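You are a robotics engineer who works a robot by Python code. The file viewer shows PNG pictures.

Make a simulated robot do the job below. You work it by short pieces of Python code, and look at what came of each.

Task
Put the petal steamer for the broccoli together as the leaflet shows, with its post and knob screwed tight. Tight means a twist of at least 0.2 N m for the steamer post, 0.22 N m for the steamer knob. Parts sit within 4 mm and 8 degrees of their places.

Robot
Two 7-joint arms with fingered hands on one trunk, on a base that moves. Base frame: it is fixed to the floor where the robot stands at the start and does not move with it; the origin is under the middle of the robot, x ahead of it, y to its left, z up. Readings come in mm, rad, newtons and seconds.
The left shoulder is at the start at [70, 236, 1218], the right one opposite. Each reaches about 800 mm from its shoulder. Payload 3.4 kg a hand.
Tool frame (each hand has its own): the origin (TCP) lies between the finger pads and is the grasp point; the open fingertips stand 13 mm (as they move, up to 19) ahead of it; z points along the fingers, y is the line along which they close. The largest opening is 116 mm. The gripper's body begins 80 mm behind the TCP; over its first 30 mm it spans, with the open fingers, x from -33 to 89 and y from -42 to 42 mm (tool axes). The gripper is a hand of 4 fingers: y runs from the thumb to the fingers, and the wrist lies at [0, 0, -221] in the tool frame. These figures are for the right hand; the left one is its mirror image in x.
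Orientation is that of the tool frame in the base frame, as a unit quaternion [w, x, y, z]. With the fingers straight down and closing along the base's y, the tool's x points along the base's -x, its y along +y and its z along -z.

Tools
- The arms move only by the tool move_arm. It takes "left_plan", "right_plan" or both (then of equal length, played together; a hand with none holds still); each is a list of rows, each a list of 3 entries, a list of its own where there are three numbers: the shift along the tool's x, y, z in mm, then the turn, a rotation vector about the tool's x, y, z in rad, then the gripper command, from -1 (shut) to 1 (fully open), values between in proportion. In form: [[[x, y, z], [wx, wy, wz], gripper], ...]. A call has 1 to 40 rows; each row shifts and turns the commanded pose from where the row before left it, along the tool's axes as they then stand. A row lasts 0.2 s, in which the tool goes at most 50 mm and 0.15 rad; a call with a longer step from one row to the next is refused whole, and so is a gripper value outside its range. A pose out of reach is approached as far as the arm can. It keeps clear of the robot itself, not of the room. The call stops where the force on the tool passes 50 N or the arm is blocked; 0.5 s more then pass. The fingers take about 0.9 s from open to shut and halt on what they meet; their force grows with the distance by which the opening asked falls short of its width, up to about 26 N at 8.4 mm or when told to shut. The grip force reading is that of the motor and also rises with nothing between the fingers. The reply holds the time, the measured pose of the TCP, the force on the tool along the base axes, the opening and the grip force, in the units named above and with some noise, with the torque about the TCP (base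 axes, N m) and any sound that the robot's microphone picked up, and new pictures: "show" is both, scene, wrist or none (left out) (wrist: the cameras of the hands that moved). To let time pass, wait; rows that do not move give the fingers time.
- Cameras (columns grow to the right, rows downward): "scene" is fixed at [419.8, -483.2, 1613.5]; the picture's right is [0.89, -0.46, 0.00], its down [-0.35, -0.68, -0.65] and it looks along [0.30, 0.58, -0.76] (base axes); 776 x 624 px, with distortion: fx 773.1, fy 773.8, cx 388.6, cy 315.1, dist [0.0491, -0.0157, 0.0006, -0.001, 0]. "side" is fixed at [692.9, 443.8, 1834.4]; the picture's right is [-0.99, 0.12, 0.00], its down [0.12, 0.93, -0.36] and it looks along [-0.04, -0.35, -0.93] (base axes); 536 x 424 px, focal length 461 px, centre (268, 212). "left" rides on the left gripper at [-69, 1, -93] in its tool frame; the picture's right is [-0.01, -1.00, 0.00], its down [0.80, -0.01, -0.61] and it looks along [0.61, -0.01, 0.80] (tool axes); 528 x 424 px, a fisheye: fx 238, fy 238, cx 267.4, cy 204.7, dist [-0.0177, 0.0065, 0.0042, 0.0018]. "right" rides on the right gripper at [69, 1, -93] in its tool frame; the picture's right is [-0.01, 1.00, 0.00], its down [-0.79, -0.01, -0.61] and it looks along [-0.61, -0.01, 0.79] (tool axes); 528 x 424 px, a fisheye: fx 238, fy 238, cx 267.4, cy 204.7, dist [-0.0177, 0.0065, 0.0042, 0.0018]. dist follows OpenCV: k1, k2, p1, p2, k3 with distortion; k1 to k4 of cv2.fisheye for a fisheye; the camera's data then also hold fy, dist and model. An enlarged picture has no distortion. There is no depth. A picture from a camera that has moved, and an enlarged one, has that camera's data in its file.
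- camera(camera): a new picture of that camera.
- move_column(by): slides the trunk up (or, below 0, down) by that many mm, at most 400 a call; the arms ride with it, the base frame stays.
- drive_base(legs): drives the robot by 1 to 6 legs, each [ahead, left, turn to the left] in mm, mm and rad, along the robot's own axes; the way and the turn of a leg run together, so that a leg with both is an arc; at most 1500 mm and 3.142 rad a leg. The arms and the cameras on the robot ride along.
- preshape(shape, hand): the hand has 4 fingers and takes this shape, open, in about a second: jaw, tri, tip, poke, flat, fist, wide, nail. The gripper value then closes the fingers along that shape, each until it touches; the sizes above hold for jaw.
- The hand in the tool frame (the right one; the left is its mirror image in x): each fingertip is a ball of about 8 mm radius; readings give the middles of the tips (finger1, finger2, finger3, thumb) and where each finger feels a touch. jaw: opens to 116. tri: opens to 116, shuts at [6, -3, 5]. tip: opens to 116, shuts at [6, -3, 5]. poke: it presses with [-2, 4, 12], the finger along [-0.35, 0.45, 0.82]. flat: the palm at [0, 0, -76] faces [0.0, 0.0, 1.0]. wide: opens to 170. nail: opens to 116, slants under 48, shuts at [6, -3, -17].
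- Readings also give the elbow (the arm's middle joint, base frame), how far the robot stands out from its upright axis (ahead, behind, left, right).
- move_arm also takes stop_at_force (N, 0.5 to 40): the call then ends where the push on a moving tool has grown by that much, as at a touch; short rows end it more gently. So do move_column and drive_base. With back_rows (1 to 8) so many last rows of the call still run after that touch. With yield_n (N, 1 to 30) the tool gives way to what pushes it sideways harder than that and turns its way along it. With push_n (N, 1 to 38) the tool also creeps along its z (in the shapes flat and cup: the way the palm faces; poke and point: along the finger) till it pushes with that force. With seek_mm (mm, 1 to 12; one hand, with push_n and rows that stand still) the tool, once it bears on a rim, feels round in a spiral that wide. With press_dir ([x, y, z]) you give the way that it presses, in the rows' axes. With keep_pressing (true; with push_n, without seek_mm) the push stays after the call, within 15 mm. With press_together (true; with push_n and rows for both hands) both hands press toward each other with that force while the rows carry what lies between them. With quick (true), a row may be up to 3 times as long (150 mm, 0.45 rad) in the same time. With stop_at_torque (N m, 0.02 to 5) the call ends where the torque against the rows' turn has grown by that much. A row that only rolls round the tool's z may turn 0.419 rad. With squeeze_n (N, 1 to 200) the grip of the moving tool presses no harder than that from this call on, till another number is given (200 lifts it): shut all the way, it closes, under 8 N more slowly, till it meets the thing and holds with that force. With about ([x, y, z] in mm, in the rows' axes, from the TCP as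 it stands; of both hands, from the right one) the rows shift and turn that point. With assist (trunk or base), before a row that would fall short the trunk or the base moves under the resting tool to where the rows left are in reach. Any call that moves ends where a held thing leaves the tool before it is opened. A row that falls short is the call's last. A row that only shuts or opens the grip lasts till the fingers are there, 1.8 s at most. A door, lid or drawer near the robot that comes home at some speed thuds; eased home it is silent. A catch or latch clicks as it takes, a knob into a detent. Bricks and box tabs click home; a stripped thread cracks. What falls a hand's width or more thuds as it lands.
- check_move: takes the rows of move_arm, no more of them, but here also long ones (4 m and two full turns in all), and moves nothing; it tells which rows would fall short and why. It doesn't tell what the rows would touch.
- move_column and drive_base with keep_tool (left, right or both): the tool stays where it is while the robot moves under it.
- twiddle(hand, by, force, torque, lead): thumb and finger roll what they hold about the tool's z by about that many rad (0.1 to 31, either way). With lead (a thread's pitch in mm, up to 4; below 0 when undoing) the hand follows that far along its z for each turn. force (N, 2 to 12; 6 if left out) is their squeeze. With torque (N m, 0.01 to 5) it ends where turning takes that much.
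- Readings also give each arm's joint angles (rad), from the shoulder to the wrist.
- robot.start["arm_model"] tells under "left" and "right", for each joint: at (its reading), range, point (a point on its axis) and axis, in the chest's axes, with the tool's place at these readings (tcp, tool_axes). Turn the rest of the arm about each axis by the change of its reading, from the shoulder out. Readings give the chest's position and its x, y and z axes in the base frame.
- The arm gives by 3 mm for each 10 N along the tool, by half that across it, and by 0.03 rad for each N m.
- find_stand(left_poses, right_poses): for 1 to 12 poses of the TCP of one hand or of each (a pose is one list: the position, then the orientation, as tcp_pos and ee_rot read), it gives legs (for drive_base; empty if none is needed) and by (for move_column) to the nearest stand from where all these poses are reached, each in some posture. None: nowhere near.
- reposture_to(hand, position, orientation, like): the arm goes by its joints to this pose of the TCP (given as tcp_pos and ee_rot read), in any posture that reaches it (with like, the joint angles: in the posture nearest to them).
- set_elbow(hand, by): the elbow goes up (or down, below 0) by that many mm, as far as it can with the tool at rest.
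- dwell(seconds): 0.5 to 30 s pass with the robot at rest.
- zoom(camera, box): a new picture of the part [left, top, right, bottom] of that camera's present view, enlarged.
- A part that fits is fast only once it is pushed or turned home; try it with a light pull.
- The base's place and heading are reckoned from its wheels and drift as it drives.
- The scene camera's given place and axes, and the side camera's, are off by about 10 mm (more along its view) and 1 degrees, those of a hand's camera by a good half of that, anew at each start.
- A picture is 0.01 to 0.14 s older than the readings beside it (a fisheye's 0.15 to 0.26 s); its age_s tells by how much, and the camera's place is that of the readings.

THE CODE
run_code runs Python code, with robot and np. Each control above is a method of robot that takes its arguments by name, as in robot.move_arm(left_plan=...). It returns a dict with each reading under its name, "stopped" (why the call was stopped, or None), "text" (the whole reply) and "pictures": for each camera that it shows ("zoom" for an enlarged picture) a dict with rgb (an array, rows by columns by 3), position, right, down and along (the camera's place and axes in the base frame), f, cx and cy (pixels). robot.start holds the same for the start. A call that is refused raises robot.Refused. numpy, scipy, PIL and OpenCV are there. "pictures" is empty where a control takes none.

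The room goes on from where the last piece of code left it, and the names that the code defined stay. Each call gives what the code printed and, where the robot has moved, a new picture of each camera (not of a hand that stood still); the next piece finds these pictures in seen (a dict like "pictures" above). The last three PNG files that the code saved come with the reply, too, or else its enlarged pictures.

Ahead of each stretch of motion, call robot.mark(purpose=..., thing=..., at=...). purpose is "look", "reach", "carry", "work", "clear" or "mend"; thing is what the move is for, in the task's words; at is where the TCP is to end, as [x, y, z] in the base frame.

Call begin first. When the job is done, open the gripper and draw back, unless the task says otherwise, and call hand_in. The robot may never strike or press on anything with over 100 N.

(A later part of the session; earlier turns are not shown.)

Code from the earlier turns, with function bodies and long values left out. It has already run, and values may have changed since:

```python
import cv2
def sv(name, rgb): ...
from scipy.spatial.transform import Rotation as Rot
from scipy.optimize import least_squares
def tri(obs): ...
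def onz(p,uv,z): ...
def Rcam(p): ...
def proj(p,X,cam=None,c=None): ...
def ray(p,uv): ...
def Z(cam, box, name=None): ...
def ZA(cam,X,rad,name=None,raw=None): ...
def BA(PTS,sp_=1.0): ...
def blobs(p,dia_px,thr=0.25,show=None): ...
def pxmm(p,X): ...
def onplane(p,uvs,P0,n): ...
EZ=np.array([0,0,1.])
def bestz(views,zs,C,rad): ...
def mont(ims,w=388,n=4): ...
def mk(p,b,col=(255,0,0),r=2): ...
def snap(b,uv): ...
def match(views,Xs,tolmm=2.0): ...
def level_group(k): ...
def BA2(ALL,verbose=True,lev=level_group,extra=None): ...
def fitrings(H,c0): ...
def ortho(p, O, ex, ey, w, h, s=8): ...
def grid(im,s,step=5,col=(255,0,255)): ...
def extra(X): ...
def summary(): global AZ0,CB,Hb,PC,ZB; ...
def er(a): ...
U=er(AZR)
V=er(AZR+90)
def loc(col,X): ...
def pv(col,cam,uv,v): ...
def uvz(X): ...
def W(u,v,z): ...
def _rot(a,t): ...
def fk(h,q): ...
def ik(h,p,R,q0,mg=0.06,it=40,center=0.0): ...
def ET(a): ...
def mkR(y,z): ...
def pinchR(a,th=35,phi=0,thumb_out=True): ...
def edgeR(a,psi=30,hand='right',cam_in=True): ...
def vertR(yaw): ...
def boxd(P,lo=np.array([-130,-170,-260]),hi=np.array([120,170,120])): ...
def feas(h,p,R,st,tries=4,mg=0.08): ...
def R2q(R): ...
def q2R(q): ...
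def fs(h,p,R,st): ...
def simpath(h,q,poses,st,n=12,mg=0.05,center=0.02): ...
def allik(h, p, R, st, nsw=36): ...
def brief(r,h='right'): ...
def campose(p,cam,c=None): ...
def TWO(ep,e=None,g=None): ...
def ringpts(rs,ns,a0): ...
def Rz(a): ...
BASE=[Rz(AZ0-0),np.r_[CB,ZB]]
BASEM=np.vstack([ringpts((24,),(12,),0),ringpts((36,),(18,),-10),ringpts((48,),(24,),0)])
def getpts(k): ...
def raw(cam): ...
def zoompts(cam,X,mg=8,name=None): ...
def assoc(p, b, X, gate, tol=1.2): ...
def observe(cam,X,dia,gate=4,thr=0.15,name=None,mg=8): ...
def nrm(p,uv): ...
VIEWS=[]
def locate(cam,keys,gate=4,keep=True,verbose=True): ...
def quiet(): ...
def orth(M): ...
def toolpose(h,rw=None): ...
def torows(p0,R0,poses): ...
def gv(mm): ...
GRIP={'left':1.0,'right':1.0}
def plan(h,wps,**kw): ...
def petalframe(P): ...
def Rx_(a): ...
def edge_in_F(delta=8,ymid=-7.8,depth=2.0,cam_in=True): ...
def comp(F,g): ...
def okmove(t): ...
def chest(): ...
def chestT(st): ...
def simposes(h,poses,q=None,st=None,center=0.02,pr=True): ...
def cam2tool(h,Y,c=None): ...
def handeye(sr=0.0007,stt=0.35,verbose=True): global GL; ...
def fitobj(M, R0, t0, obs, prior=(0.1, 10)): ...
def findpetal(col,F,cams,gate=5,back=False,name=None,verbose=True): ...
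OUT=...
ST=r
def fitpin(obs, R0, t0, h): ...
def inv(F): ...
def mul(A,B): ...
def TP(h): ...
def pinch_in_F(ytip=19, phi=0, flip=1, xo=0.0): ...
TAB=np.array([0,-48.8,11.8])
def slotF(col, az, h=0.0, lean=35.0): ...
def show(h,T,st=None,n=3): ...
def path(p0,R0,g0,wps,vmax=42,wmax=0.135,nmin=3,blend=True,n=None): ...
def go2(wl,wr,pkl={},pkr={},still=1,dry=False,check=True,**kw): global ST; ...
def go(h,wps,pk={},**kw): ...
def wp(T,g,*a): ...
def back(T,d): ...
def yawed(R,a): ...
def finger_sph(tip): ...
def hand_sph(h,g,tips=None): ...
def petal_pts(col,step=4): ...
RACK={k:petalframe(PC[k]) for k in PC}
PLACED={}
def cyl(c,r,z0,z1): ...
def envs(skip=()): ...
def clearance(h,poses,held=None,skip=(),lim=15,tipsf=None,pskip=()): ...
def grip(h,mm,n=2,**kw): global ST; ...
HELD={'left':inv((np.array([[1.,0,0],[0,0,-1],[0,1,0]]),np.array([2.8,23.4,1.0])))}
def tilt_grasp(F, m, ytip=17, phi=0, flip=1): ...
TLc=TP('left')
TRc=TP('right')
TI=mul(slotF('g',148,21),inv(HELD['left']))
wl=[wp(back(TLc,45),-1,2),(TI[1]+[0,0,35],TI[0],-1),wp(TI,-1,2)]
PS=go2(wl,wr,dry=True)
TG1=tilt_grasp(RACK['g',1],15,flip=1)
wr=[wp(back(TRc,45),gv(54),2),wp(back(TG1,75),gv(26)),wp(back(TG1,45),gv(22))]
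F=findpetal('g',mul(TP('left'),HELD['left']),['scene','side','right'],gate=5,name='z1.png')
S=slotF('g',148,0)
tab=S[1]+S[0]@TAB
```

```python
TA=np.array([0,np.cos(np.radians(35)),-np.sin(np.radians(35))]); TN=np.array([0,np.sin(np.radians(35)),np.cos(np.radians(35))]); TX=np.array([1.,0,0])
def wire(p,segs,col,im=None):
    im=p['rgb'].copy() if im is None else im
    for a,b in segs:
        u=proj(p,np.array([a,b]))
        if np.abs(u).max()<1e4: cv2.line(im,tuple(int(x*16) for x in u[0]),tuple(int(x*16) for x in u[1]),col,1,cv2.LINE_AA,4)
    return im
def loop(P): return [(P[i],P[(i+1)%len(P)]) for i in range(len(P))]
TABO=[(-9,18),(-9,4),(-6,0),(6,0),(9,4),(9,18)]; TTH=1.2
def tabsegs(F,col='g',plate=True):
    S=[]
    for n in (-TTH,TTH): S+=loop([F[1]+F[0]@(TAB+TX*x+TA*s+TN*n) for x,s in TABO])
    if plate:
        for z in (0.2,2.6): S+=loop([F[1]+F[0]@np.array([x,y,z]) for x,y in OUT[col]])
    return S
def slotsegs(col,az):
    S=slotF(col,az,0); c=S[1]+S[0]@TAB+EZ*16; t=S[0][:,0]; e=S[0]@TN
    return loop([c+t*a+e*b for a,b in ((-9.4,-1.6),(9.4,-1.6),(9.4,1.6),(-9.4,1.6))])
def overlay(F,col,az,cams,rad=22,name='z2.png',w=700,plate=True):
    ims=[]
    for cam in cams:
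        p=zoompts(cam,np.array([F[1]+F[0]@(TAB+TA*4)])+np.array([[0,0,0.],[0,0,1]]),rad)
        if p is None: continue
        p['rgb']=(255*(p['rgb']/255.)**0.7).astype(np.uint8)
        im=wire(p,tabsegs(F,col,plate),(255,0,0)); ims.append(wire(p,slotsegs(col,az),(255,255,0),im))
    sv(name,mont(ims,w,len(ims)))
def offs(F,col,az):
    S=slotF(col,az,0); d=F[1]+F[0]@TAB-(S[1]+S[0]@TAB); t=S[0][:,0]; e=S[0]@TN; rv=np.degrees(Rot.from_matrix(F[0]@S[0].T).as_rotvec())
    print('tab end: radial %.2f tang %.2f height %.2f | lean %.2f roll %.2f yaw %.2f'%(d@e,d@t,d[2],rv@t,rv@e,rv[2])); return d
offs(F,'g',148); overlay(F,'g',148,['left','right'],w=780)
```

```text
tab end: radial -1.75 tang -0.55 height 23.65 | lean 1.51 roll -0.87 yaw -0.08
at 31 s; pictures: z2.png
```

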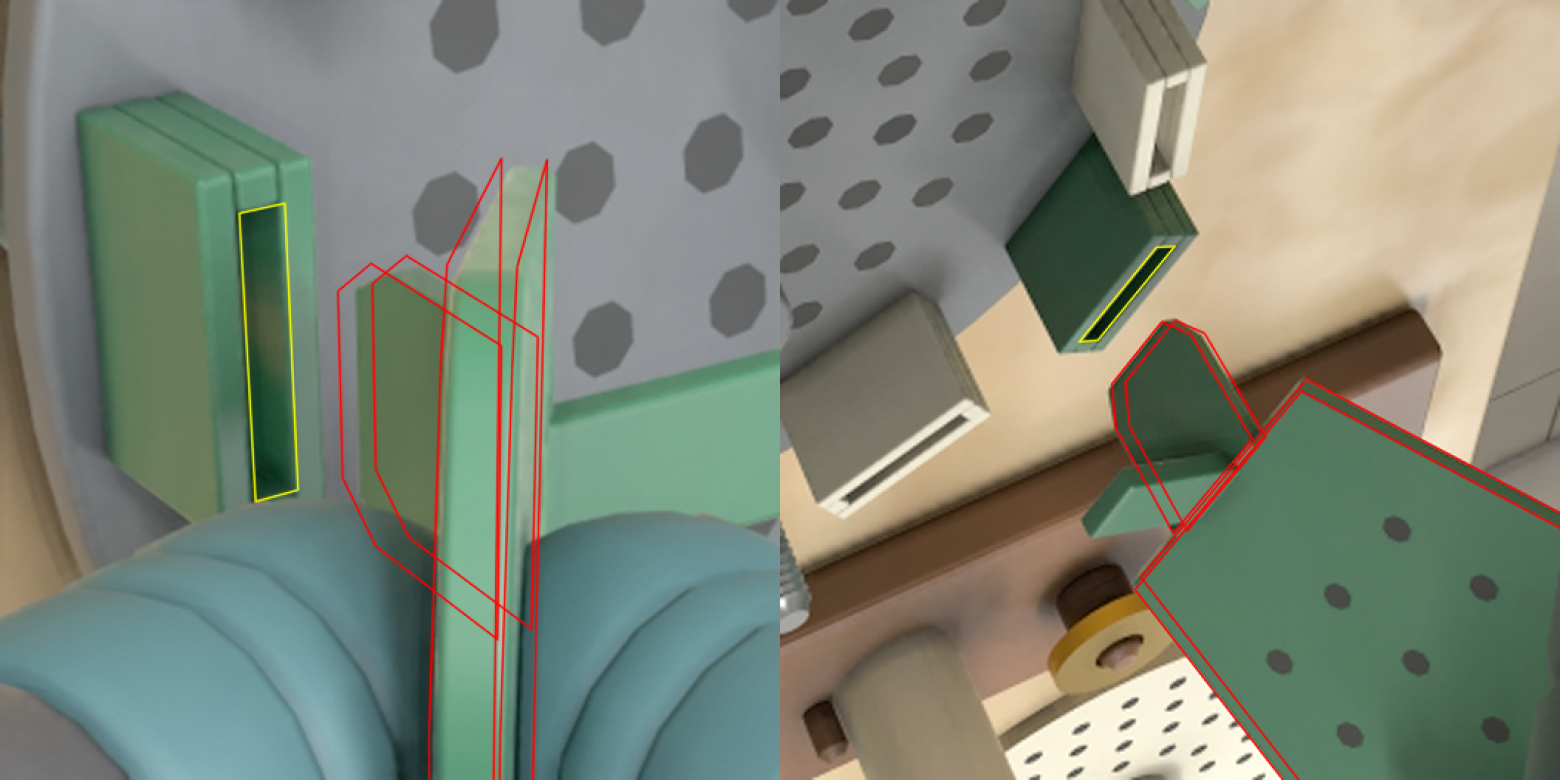

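```python
F=(F[0],F[1]-F[0][:,2]*0.5)
HELD['left']=mul(inv(TP('left')),F); print(HELD['left'])
TI=mul(slotF('g',148,17.5),inv(HELD['left']))
r=go('left',[wp(TI,-1)],pk=dict(nmin=3))
raw('side'); locate('left',['b'],3,keep=False); locate('right',['b',('g',2)],4,keep=False)
F=findpetal('g',mul(TP('left'),HELD['left']),['side','right'],gate=3,name='z1.png')
offs(mul(TP('left'),HELD['left']),'g',148); offs(F,'g',148); overlay(mul(TP('left'),HELD['left']),'g',148,['left','right'],w=780)
```

```text
(array([[ 1.   ,  0.015, -0.013],
       [ 0.012,  0.021,  1.   ],
       [ 0.015, -1.   ,  0.021]]), array([-4.196, -1.615, 19.966]))
t 32.0 stop None pos [512.2, 105.6, 921.4] F [-0.2, -0.4, -0.4] T [0.0, -0.01, -0.02] open 1.1 grip 13.7 q [1.21, 0.374, -2.098, 2.183, 0.269, -1.248, -1.492]
locate left {'b': 39} med 0.029 max 0.82 rot [-1.4 -0.6 -1.3] shift [-0.46 -0.04 -0.46] at pts [0.74 0.23 0.56]
locate right {'b': 38, ('g', 2): 7} med 0.015 max 0.82 rot [-1.7  1.6  2.4] shift [-0.32  2.02 -0.48] at pts [ 0.42 -2.28  0.02]
petal [('side', 4), ('right', 8)] err med 0.026 max 0.448 moved [ 0.48 -0.21  0.26] [ 0.29 -0.08  0.01]
tab end: radial 2.12 tang -1.74 height 17.59 | lean -0.07 roll -0.07 yaw -0.04
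tab end: radial 1.97 tang -1.28 height 17.36 | lean 0.22 roll -0.11 yaw -0.11
at 32 s; pictures: scene, left, side, z1.png, z2.png
```

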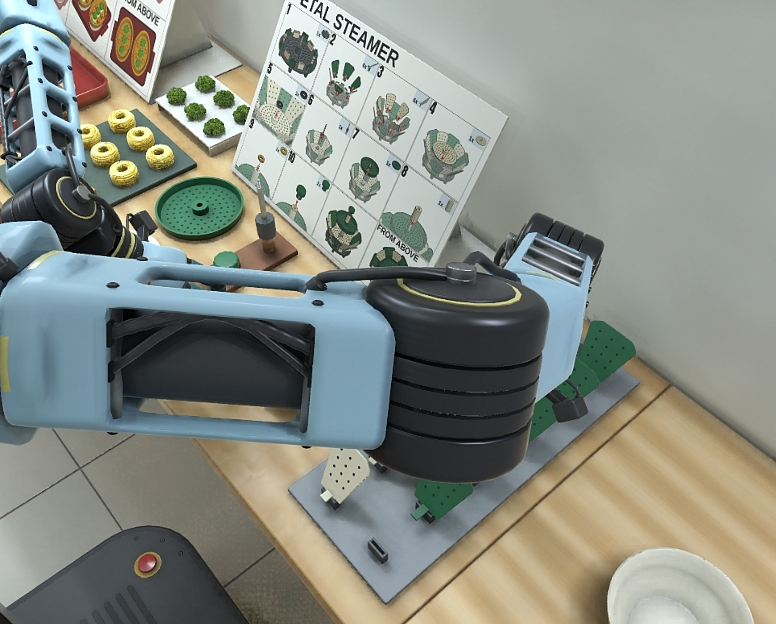

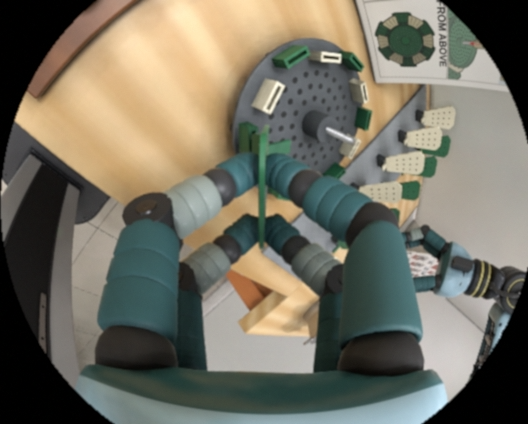

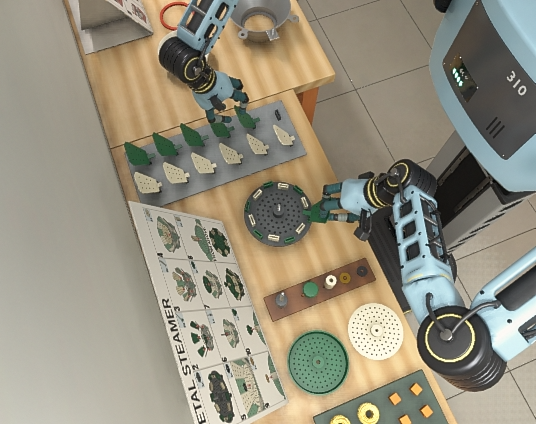

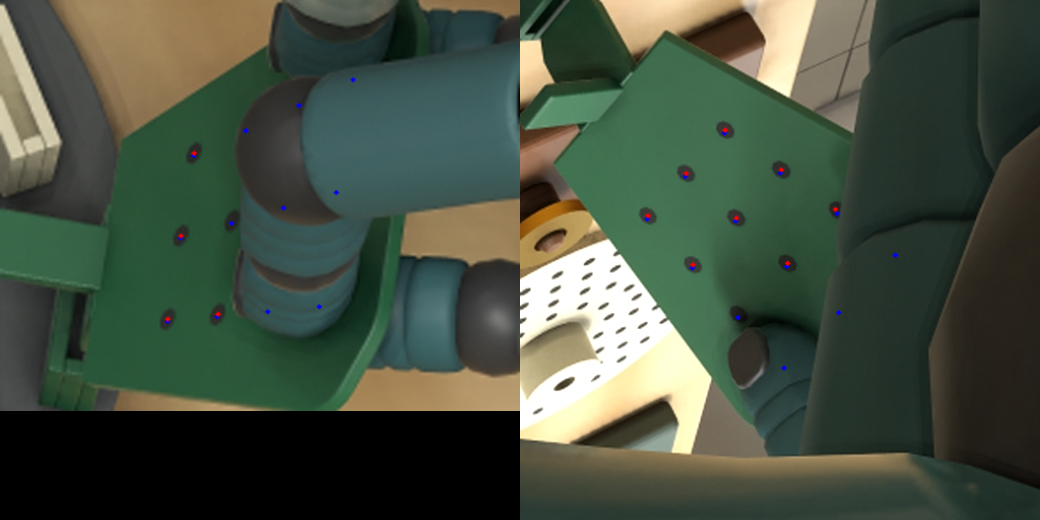

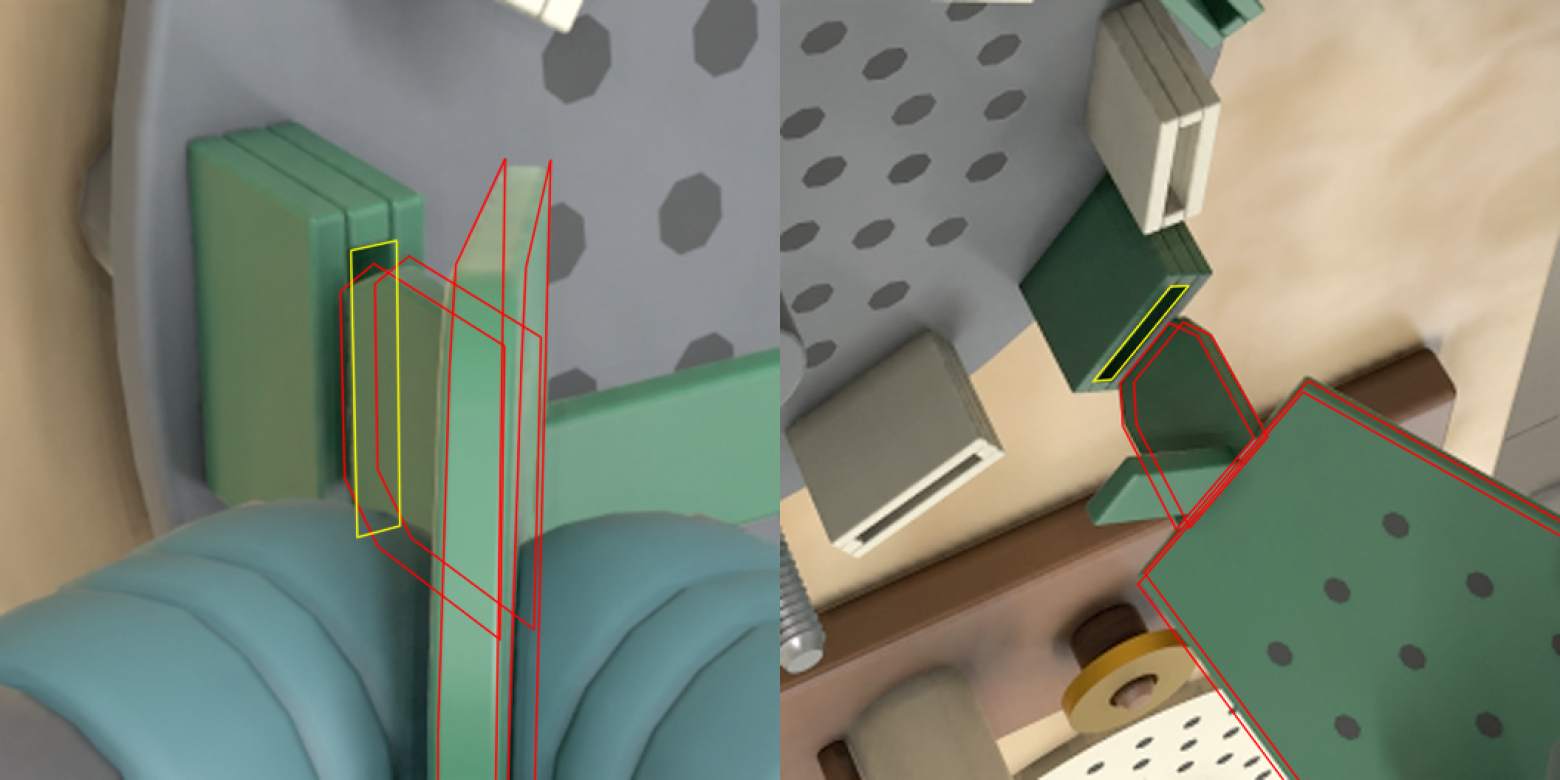

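```python
TAB=TAB-0.55*TN
HELD['left']=mul(inv(TP('left')),F); d=offs(F,'g',148)
def nudge(h,d,n=1,still=1,**kw):
    global ST
    R=TP(h)[0]; rows=[[[float(x) for x in R.T@np.array(d)/n],[0,0,0],GRIP[h]]]*n+[[[0,0,0],[0,0,0],GRIP[h]]]*still
    r=robot.move_arm(**{h+'_plan':rows},**kw); ST=r; brief(r,h); raw(h); return r
r=nudge('left',[-d[0],-d[1],-0.3])
raw('side'); locate('left',['b'],3,keep=False); locate('right',['b',('g',2)],4,keep=False)
F=findpetal('g',mul(TP('left'),HELD['left']),['side','right'],gate=3)
offs(mul(TP('left'),HELD['left']),'g',148); offs(F,'g',148); overlay(F,'g',148,['left','right'],w=780)
```

```text
tab end: radial 1.42 tang -1.28 height 17.37 | lean 0.22 roll -0.11 yaw -0.11
t 32.6 stop None pos [513.9, 104.8, 921.8] F [0.2, -0.6, -0.2] T [-0.04, 0.02, -0.02] open 0.5 grip 14.2 q [1.21, 0.368, -2.096, 2.176, 0.272, -1.248, -1.494]
locate left {'b': 39} med 0.030 max 0.87 rot [-0.9 -1.2 -0.5] shift [-1.3   1.51 -0.48] at pts [ 1.59 -1.37  0.63]
locate right {'b': 38, ('g', 2): 7} med 0.016 max 0.81 rot [-1.6  1.5  2.4] shift [-0.34  2.05 -0.46] at pts [ 0.44 -2.29  0.03]
petal [('side', 4), ('right', 8)] err med 0.032 max 0.344 moved [ 0.74 -0.67 -0.66] [-0.18 -0.34  0.14]
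tab end: radial 0.89 tang -1.13 height 17.88 | lean 0.22 roll -0.09 yaw -0.12
tab end: radial 0.11 tang -0.34 height 17.64 | lean 0.04 roll -0.17 yaw -0.47
at 33 s; pictures: scene, side, z2.png
```

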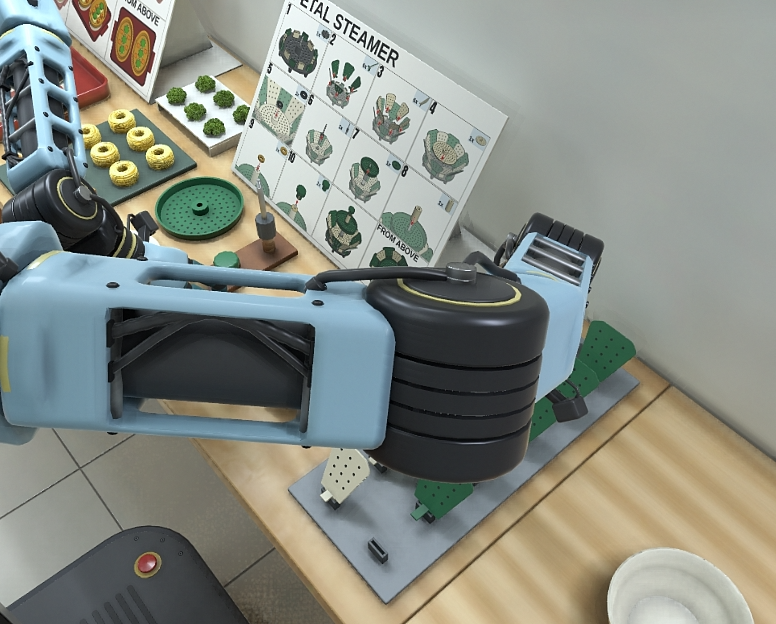

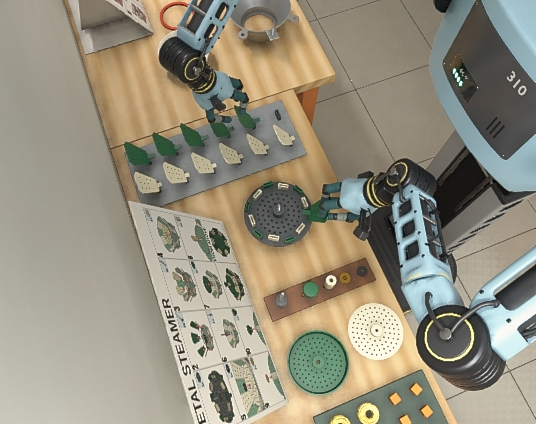

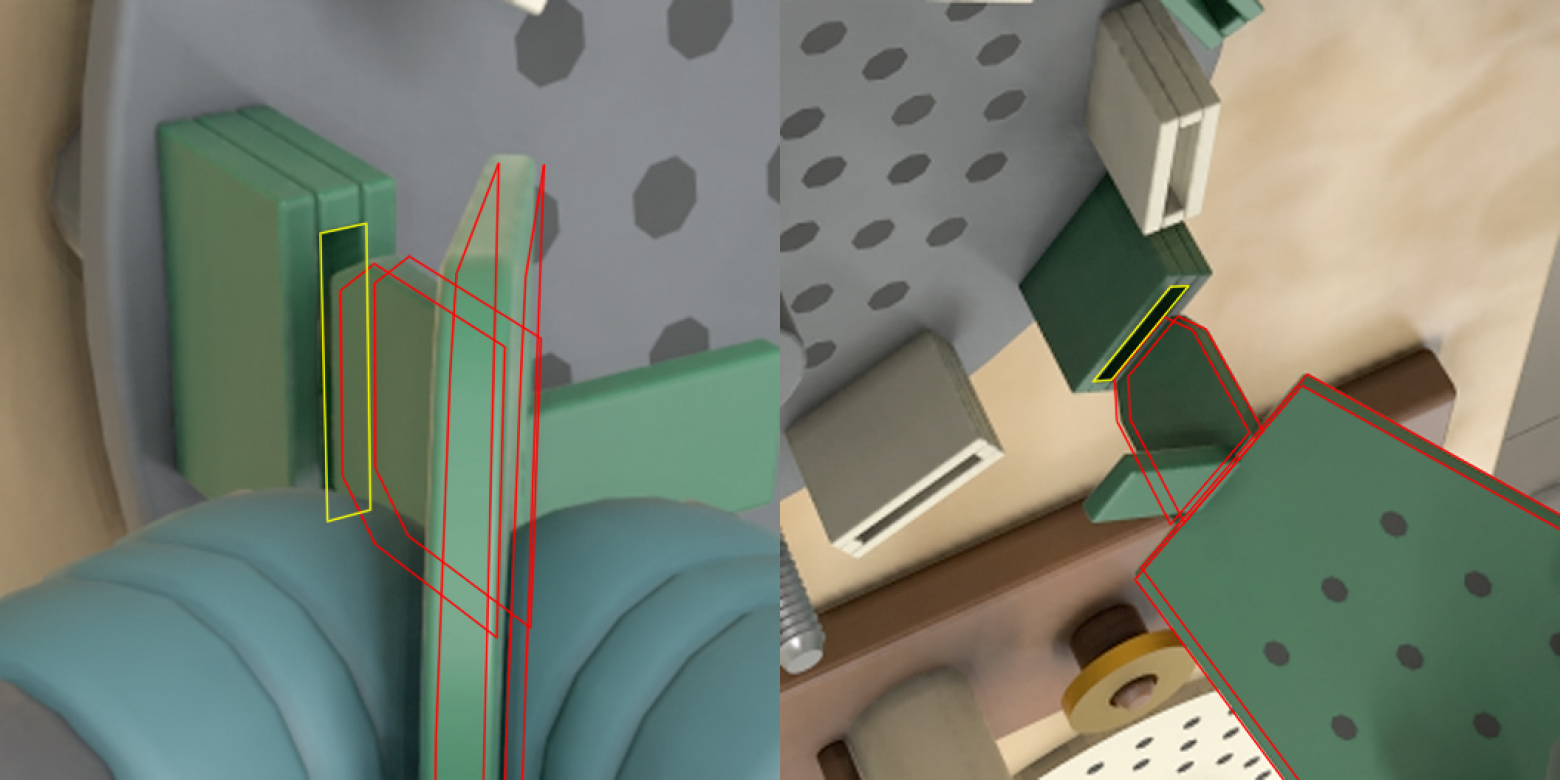

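```python
ST=robot.dwell(seconds=0.5); brief(ST,'left')
raw('side'); locate('left',['b'],3,keep=False); locate('right',['b',('g',2)],4,keep=False)
F=findpetal('g',F,['side','right'],gate=3)
offs(mul(TP('left'),HELD['left']),'g',148); offs(F,'g',148); overlay(F,'g',148,['left','right'],w=780)
```

```text
t 33.1 stop None pos [513.8, 104.7, 921.8] F [-0.1, -0.2, 0.0] T [0.0, 0.02, 0.0] open 0.5 grip 14.1 q [1.21, 0.368, -2.096, 2.176, 0.271, -1.248, -1.494]
locate left {'b': 39} med 0.026 max 0.76 rot [-0.4 -1.3 -0.4] shift [-0.62  0.11 -1.04] at pts [ 0.88 -0.07  1.23]
locate right {'b': 38, ('g', 2): 7} med 0.021 max 0.81 rot [-1.7  1.5  2.4] shift [-0.3   2.   -0.49] at pts [ 0.39 -2.26  0.05]
petal [('side', 4), ('right', 8)] err med 0.023 max 0.256 moved [ 0.46 -0.45  0.01] [-0.05 -0.01  0.03]
tab end: radial -0.23 tang 0.04 height 17.31 | lean 0.22 roll -0.11 yaw -0.11
tab end: radial -0.10 tang 0.15 height 17.26 | lean -0.00 roll -0.15 yaw -0.50
at 33 s; pictures: scene, side, z2.png
```

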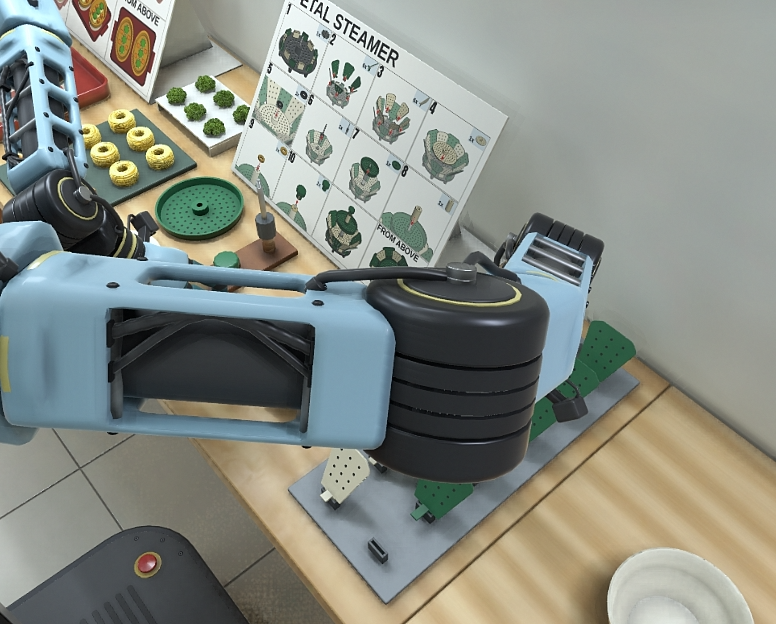

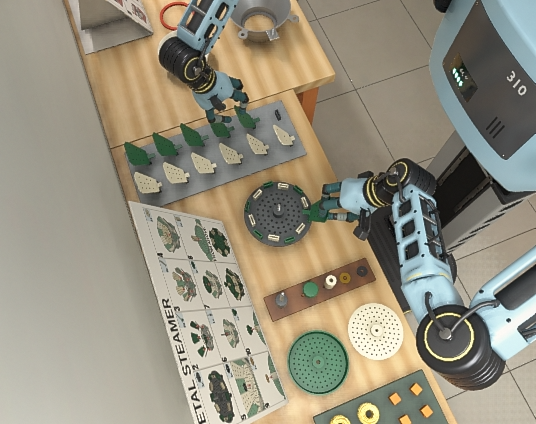

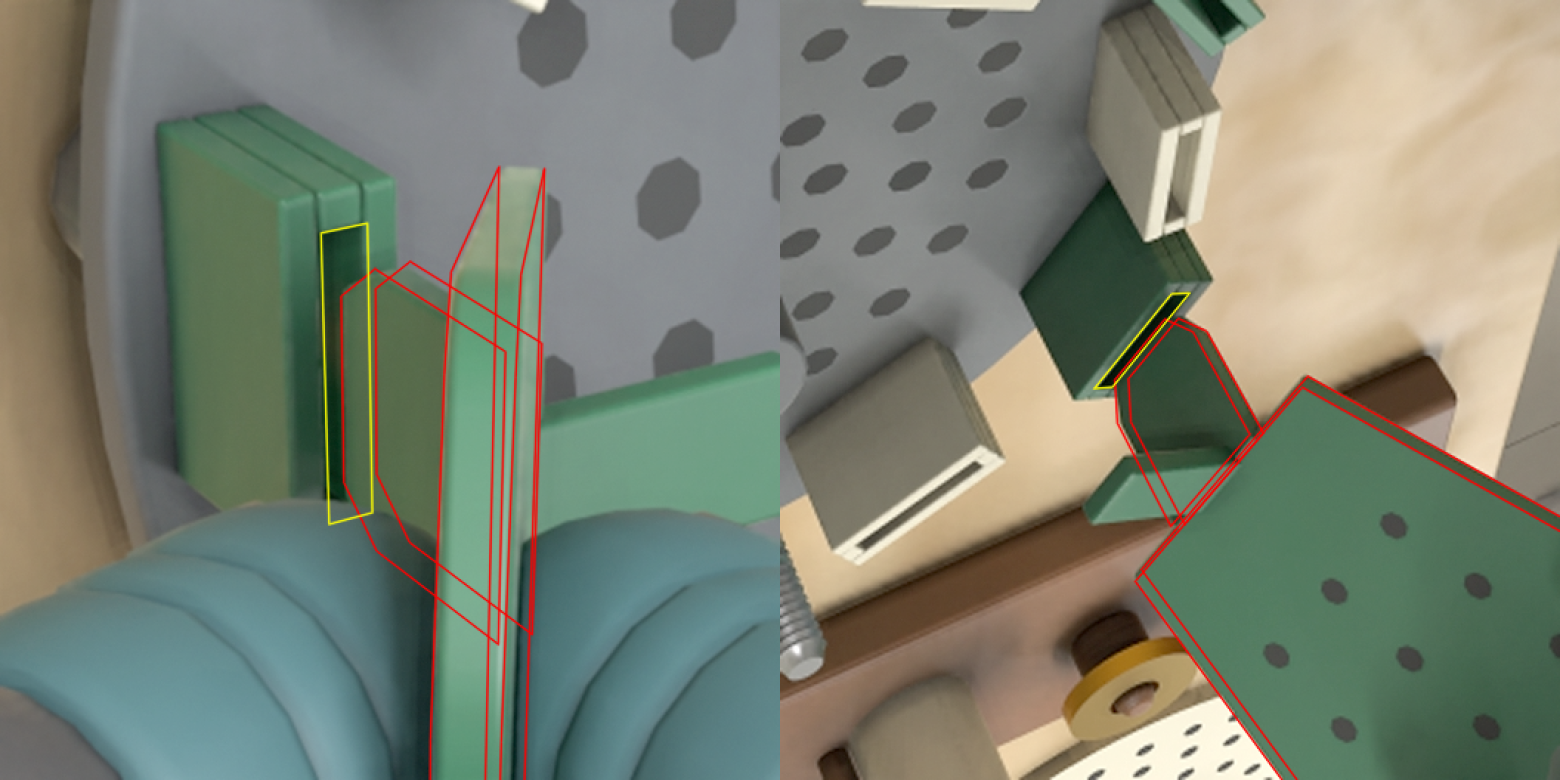

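```python
HELD['left']=mul(inv(TP('left')),F)
robot.mark(purpose="carry", thing="green petal", at=[float(x) for x in TP('left')[1]-[0,0,17]])
r=nudge('left',[0,0,-14],n=7,still=4,stop_at_force=3); print(r.get('left_mean force'))
locate('left',['b'],3); raw('side'); locate('right',['b',('g',2)],4)
F=findpetal('g',mul(TP('left'),HELD['left']),['side','right'],gate=3)
offs(mul(TP('left'),HELD['left']),'g',148); offs(F,'g',148); overlay(F,'g',148,['left','right'],w=600)
```

```text
t 35.5 stop None pos [512.9, 104.5, 908.2] F [0.3, 0.5, -0.2] T [-0.02, -0.04, 0.0] open 0.5 grip 13.7 q [1.183, 0.361, -2.114, 2.14, 0.241, -1.227, -1.485]
[-0.09, 0.02, -0.21]
locate left {'b': 39} med 0.028 max 0.70 rot [-2.9 -3.8  1.7] shift [-0.18  1.11  1.4 ] at pts [ 0.95 -0.55 -1.13]
locate right {'b': 38, ('g', 2): 7} med 0.051 max 0.84 rot [-2.3  2.4  3.7] shift [-0.11  2.04 -0.65] at pts [ 0.3  -2.37  0.03]
petal [('side', 4), ('right', 8)] err med 0.072 max 0.200 moved [ 0.36 -0.18 -0.35] [-0.45  0.35 -0.02]
tab end: radial 0.28 tang -0.65 height 3.93 | lean -0.05 roll -0.15 yaw -0.67
tab end: radial 0.27 tang -0.23 height 3.84 | lean -0.50 roll 0.03 yaw -0.37
at 36 s; pictures: scene, left, side, z2.png
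```

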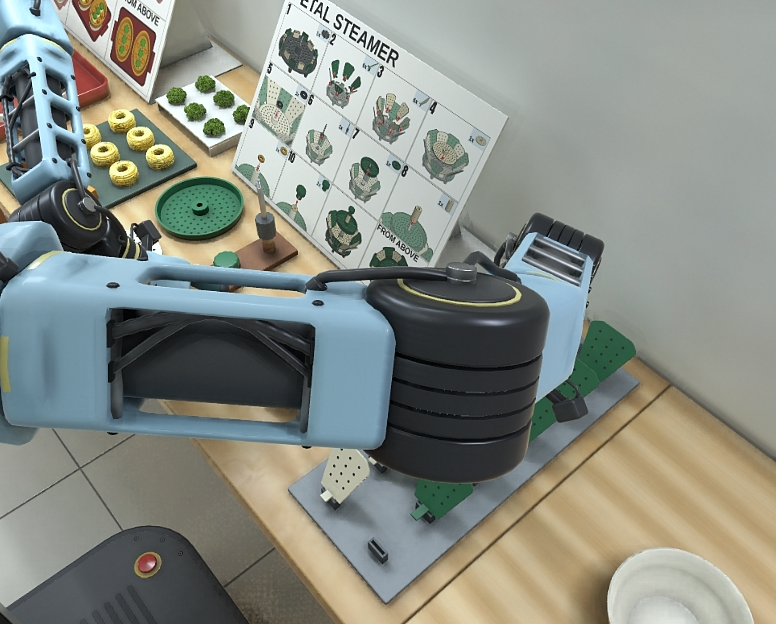

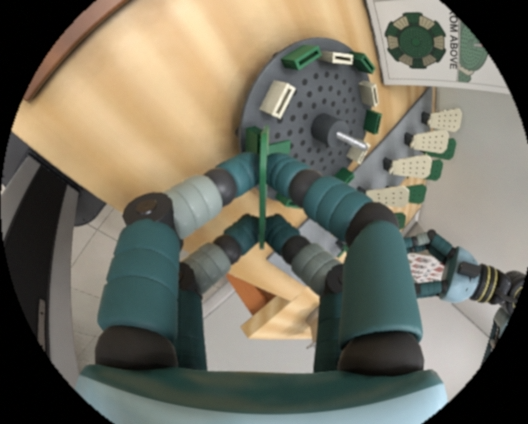

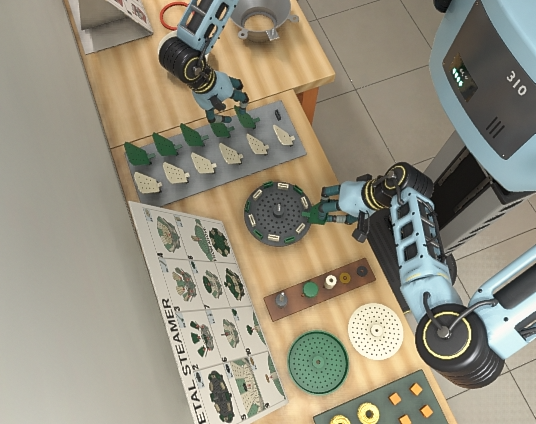

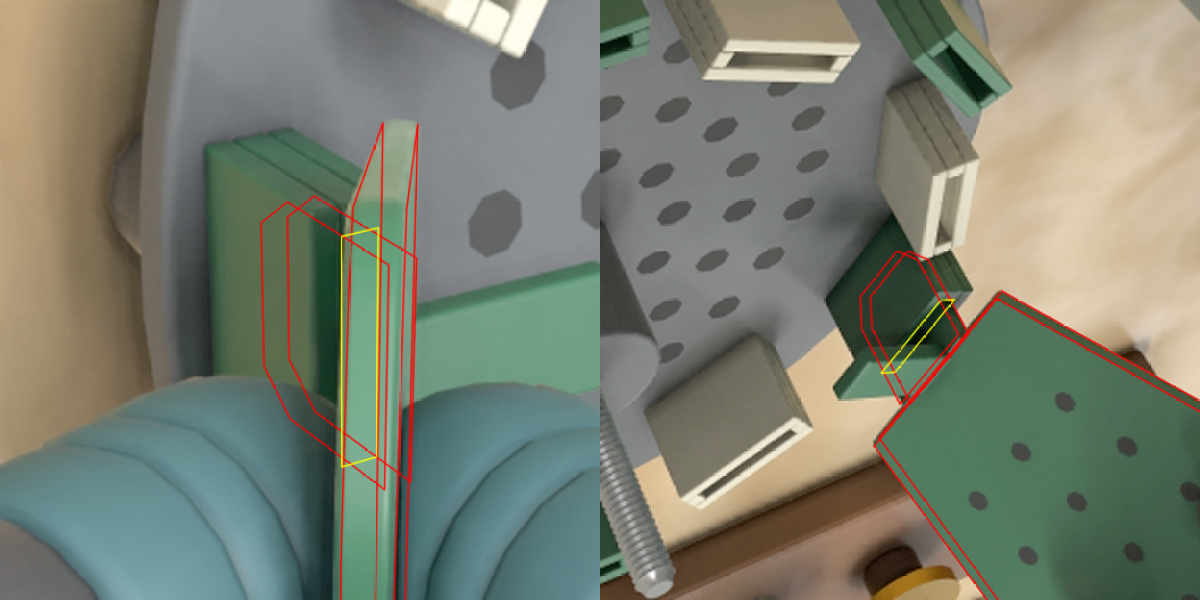

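```python
robot.mark(purpose="work", thing="green petal", at=[float(x) for x in TP('left')[1]-[0,0,5]])
r=nudge('left',[0,0,-5.5],n=4,still=4,stop_at_force=4); print(r.get('left_mean force'),r['text'][-300:])
locate('left',['b'],3,keep=False); raw('side'); locate('right',['b',('g',2)],4,keep=False)
F=findpetal('g',mul(TP('left'),HELD['left']),['side','right'],gate=3)
offs(mul(TP('left'),HELD['left']),'g',148); offs(F,'g',148); quiet()
```

```text
t 37.3 stop None pos [512.8, 103.5, 903.8] F [-0.4, 2.0, 3.2] T [0.01, -0.04, 0.07] open 0.6 grip 14.1 q [1.173, 0.351, -2.117, 2.122, 0.23, -1.223, -1.48]
[-0.62, 1.05, 2.71] urn about the tool's z of: [2.269, -5.411]
trunk travel left (down, up): [-826.0, 114.0]
robot x, y, heading: [201.5, 55.4, 0.234]
stands out: [564.0, 263.0, 373.0, 501.0]
chest position: [201.8, 54.5, 1317.6]
chest axes: [[0.9729, 0.2314, -0.0023], [-0.2314, 0.9729, 0.0007], [0.0023, -0.0001, 1.0]]
locate left {'b': 39} med 0.023 max 0.42 rot [-5.6 -2.8  2.9] shift [-1.76  0.84 -0.43] at pts [2.59 0.27 0.34]
locate right {'b': 40, ('g', 2): 7} med 0.130 max 0.86 rot [-2.6  4.7  4. ] shift [ 0.23  2.04 -0.68] at pts [ 0.56 -2.33 -0.25]
petal [('side', 4), ('right', 8)] err med 0.057 max 0.279 moved [ 0.68  0.3  -1.03] [ 0.39  0.27 -0.36]
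tab end: radial 0.48 tang 0.46 height -0.57 | lean 0.07 roll -0.18 yaw -0.70
tab end: radial -0.50 tang 0.90 height 0.40 | lean 0.46 roll -0.32 yaw -0.28
at 37 s; pictures: scene, left, side
```

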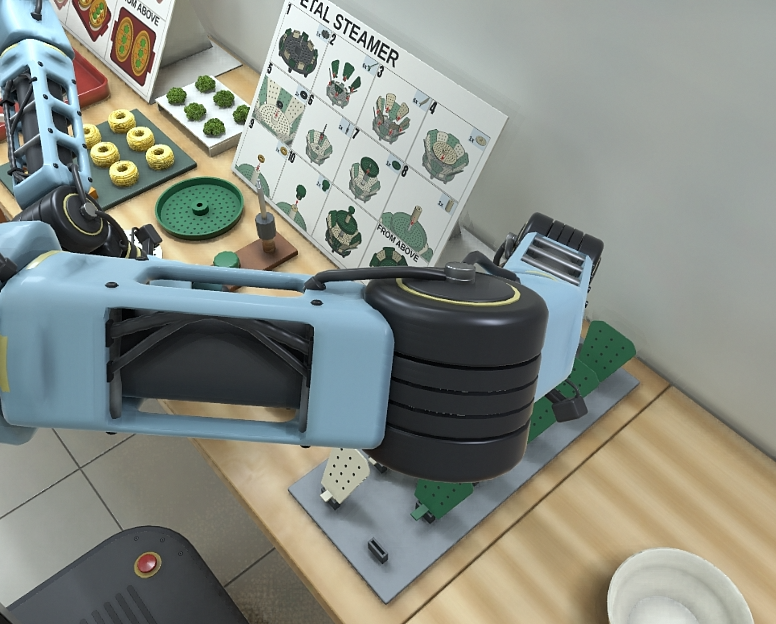

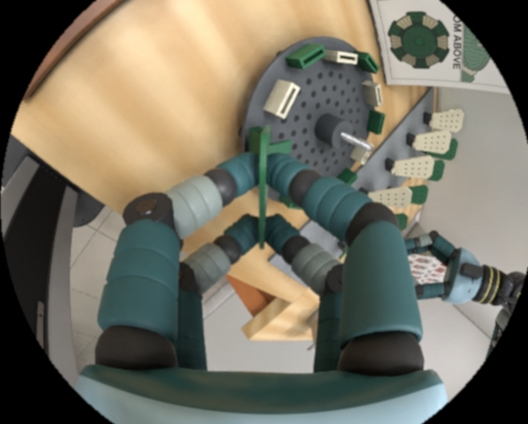

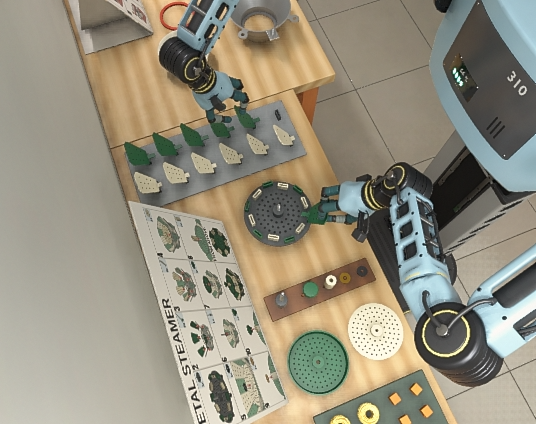

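```python
def findbase(cams,gate=3,verbose=True):
    obs=[]
    for cam in cams:
        o=observe(cam,getpts('b'),5.5,gate)
        if o is not None and len(o[1])>=6: obs.append(o)
    if not obs: print('base not seen'); return
    def mkb(v): return Rz(v[2])@BASE[0],BASE[1]+[v[0],v[1],0]
    def res(v):
        R,t=mkb(v); X=BASEM@R.T+t; return np.concatenate([((proj(p,X[i])-uv)/pxmm(p,t)/0.05).ravel() for p,i,uv in obs])
    s=least_squares(res,np.zeros(3),loss='cauchy'); BASE[:]=mkb(s.x)
    if verbose: print('base moved',s.x.round(2),[(o[0]['cam'],len(o[1])) for o in obs],'med',np.median(np.abs(s.fun)*0.05).round(3),'now',uvz(BASE[1]).round(2))
TLc=TP('left')
Rp=TLc[0]; Rp=yawed(Rp,-55); Rp=Rot.from_rotvec(-U*np.radians(12)).as_matrix()@Rp; print(Rp[:,2]@U,Rp[:,2]@V,Rp[2,2])
TPK=(Rp,W(-30,250,1060)); show('left',TPK)
robot.mark(purpose="clear", thing="green petal", at=[float(x) for x in TPK[1]])
r=grip('left',18,n=1)
wl=[wp(back(TLc,30),gv(18),2),(W(-90,160,1000),yawed(TLc[0],-35),gv(18)),wp(TPK,gv(18))]
PS=plan('left',wl)[1]; PLACED['g',148]=slotF('g',148,0,36.8); clearance('left',PS)
r=go('left',wl,still=4)
raw('side'); raw('scene'); findbase(['side','scene'])
VIEWS[:]=VIEWS[:4]
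locate('left',['b',('c',1),('c',2)],4); locate('right',['b',('g',2),('g',3)],4); handeye(sr=0.001,stt=0.7)
F=findpetal('g',PLACED['g',148],['side','right'],gate=3,name='z1.png'); offs(F,'g',148)
```

```text
0.011878906980683689 -0.7169160537456896 -0.6970582927206674
    left 0.4 [ 1.41  1.42 -1.75  2.11 -0.99  0.86 -1.19] [-270.  578. 1303.] 281
    left 0.4 [ 1.22  1.43 -1.56  2.11  2.12 -0.88  1.97] [-272.  578. 1296.] 280
    left 0.11 [-0.66  2.46 -0.03  2.11 -2.73 -0.61  0.85] [-184.  484. 1468.] 260
t 38.4 stop None pos [513.3, 102.7, 902.7] F [-0.3, -0.6, 0.2] T [0.0, 0.01, 0.01] open 18.6 grip 0.1 q [1.171, 0.351, -2.117, 2.119, 0.23, -1.222, -1.482]
[[-19.2, 17.0, 4.0], [18.7, 16.5, 4.0], [19.8, -17.5, 5.6], [-19.6, -16.9, 5.0]] None
left clearances {('hand', ('placed', 'g', 148)): (4.7, 1)}
NOT MOVED: left hand would fall short: row 9, 10, 11, 12 (row 9: joint 3, 7 at its end (1 is at the shoulder); short by 22.0 mm and 0.07 rad; another posture of the arm reaches the last pose; with assist the robot looks for a place from which the rows are in reach)
left fingertips at the last pose, as now bent (base frame): [[538.0, 325.0, 1044.0], [502.0, 315.0, 1045.0], [509.0, 292.0, 1069.0], [545.0, 302.0, 1068.0]]
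base moved [ 1.15 -1.06  0.37] [('side', 50)] med 0.017 now [  0.86  -1.31 841.71]
locate left {'b': 35, ('c', 1): 0, ('c', 2): 9} med 0.023 max 0.49 rot [-0.7 -1.6 -0.7] shift [-0.38 -0.42 -0.74] at pts [0.71 0.52 1.01]
locate right {'b': 40, ('g', 2): 7, ('g', 3): 12} med 0.029 max 0.93 rot [-1.9  2.6  2.5] shift [ 0.09  1.91 -0.7 ] at pts [ 0.31 -2.13  0.23]
left [ 1.7 -5.1 -6.3  3.  -0.8  3.3] sd [0.9 1.3 1.5 0.3 0.9 0.9]
right [-6.1  1.6  7.5  1.9 -0.6 -3.4] sd [0.8 1.3 1.5 0.3 0.7 0.7]
GL [-0.1  0.   0.3] {0: [-0.3, 1.8, 0.7], 1: [-1.4, 4.7, 6.4]}
   right 1 [-0.15 -0.64 -0.68 -0.65  0.34  0.54]
   left 1 [ 0.67  0.38  0.39 -0.26 -1.65  0.29]
   left 1 [ 0.75 -0.66  0.2   0.39 -0.25 -0.87]
   right 1 [ 0.36  1.18  1.3   0.43  1.3  -0.08]
petal [('side', 5), ('right', 9)] err med 0.066 max 0.824 moved [ 1.53 -0.91 -1.22] [ 0.1   0.03 -0.01]
tab end: radial -0.17 tang 0.42 height 0.04 | lean 1.90 roll 0.01 yaw -0.34
at 38 s; pictures: scene, left, side, z1.png
```

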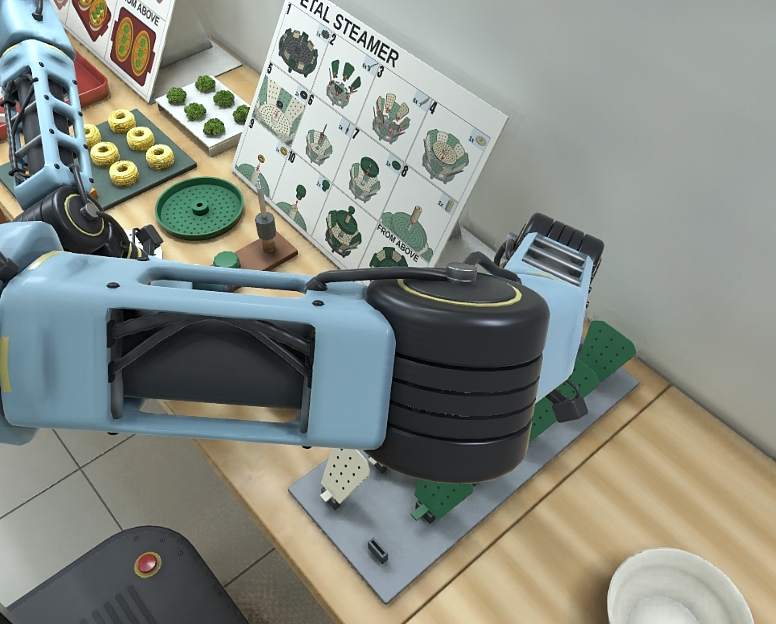

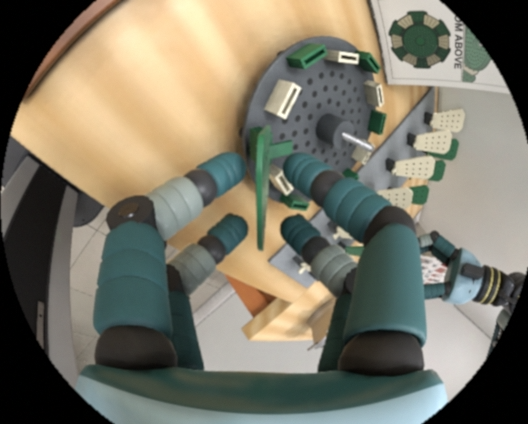

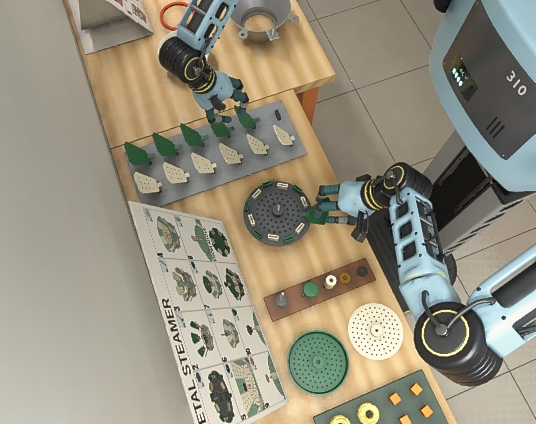

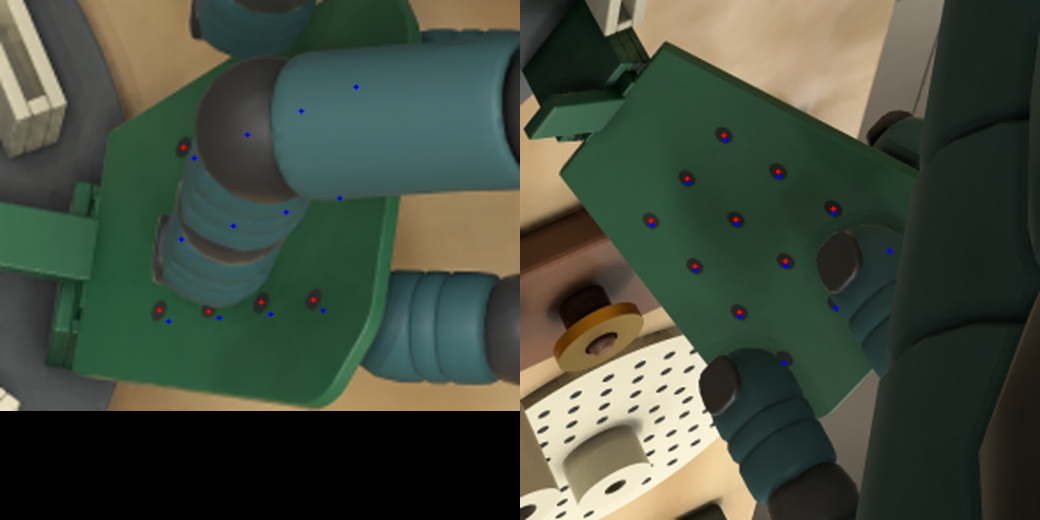

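```python
PLACED['g',148]=slotF('g',148,0,36.8); TLc=TP('left')
def tryplan(h,wps,**pk):
    rows,poses=plan(h,wps,**pk); t=robot.check_move(**{h+'_plan':rows})['text']; return okmove(t),t.split('\n')[0][:200],poses
for yaw,pos,tl in ((-55,(20,230,1030),10),(-55,(40,220,1030),0),(-35,(0,200,1040),10),(-20,(-20,180,1050),10),(-60,(20,200,1030),25)):
    Rp=Rot.from_rotvec(-U*np.radians(tl)).as_matrix()@yawed(TLc[0],yaw)
    wl=[wp(back(TLc,30),gv(18),2),(W(-70,110,985),yawed(TLc[0],yaw*0.4),gv(18)),(W(*pos),Rp,gv(18))]
    print(yaw,pos,tl,tryplan('left',wl)[:2])
quiet()
```

```text
-55 (20, 230, 1030) 10 (False, 'left hand would fall short: row 8, 9, 10, 11 (row 8: joint 3, 7 at its end (1 is at the shoulder); short by 13.0 mm and 0.052 rad; another posture of the arm reaches the last pose; with assist the rob')
-55 (40, 220, 1030) 0 (False, 'left hand would fall short: row 8, 9, 10, 11 (row 8: joint 3, 7 at its end (1 is at the shoulder); short by 9.0 mm and 0.035 rad; another posture of the arm reaches the last pose; with assist the robo')
-35 (0, 200, 1040) 10 (False, 'left hand would fall short: row 8, 9 (row 8: joint 3, 7 at its end (1 is at the shoulder); short by 12.0 mm and 0.035 rad; another posture of the arm reaches the last pose; with assist the robot looks')
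-20 (-20, 180, 1050) 10 (True, 'every row is in reach')
-60 (20, 200, 1030) 25 (False, 'left hand would fall short: row 9, 10, 11, 12, 13 (row 9: joint 3, 7 at its end (1 is at the shoulder); short by 9.0 mm and 0.052 rad; another posture of the arm reaches the last pose; with assist the')
at 38 s; pictures: scene, side
```

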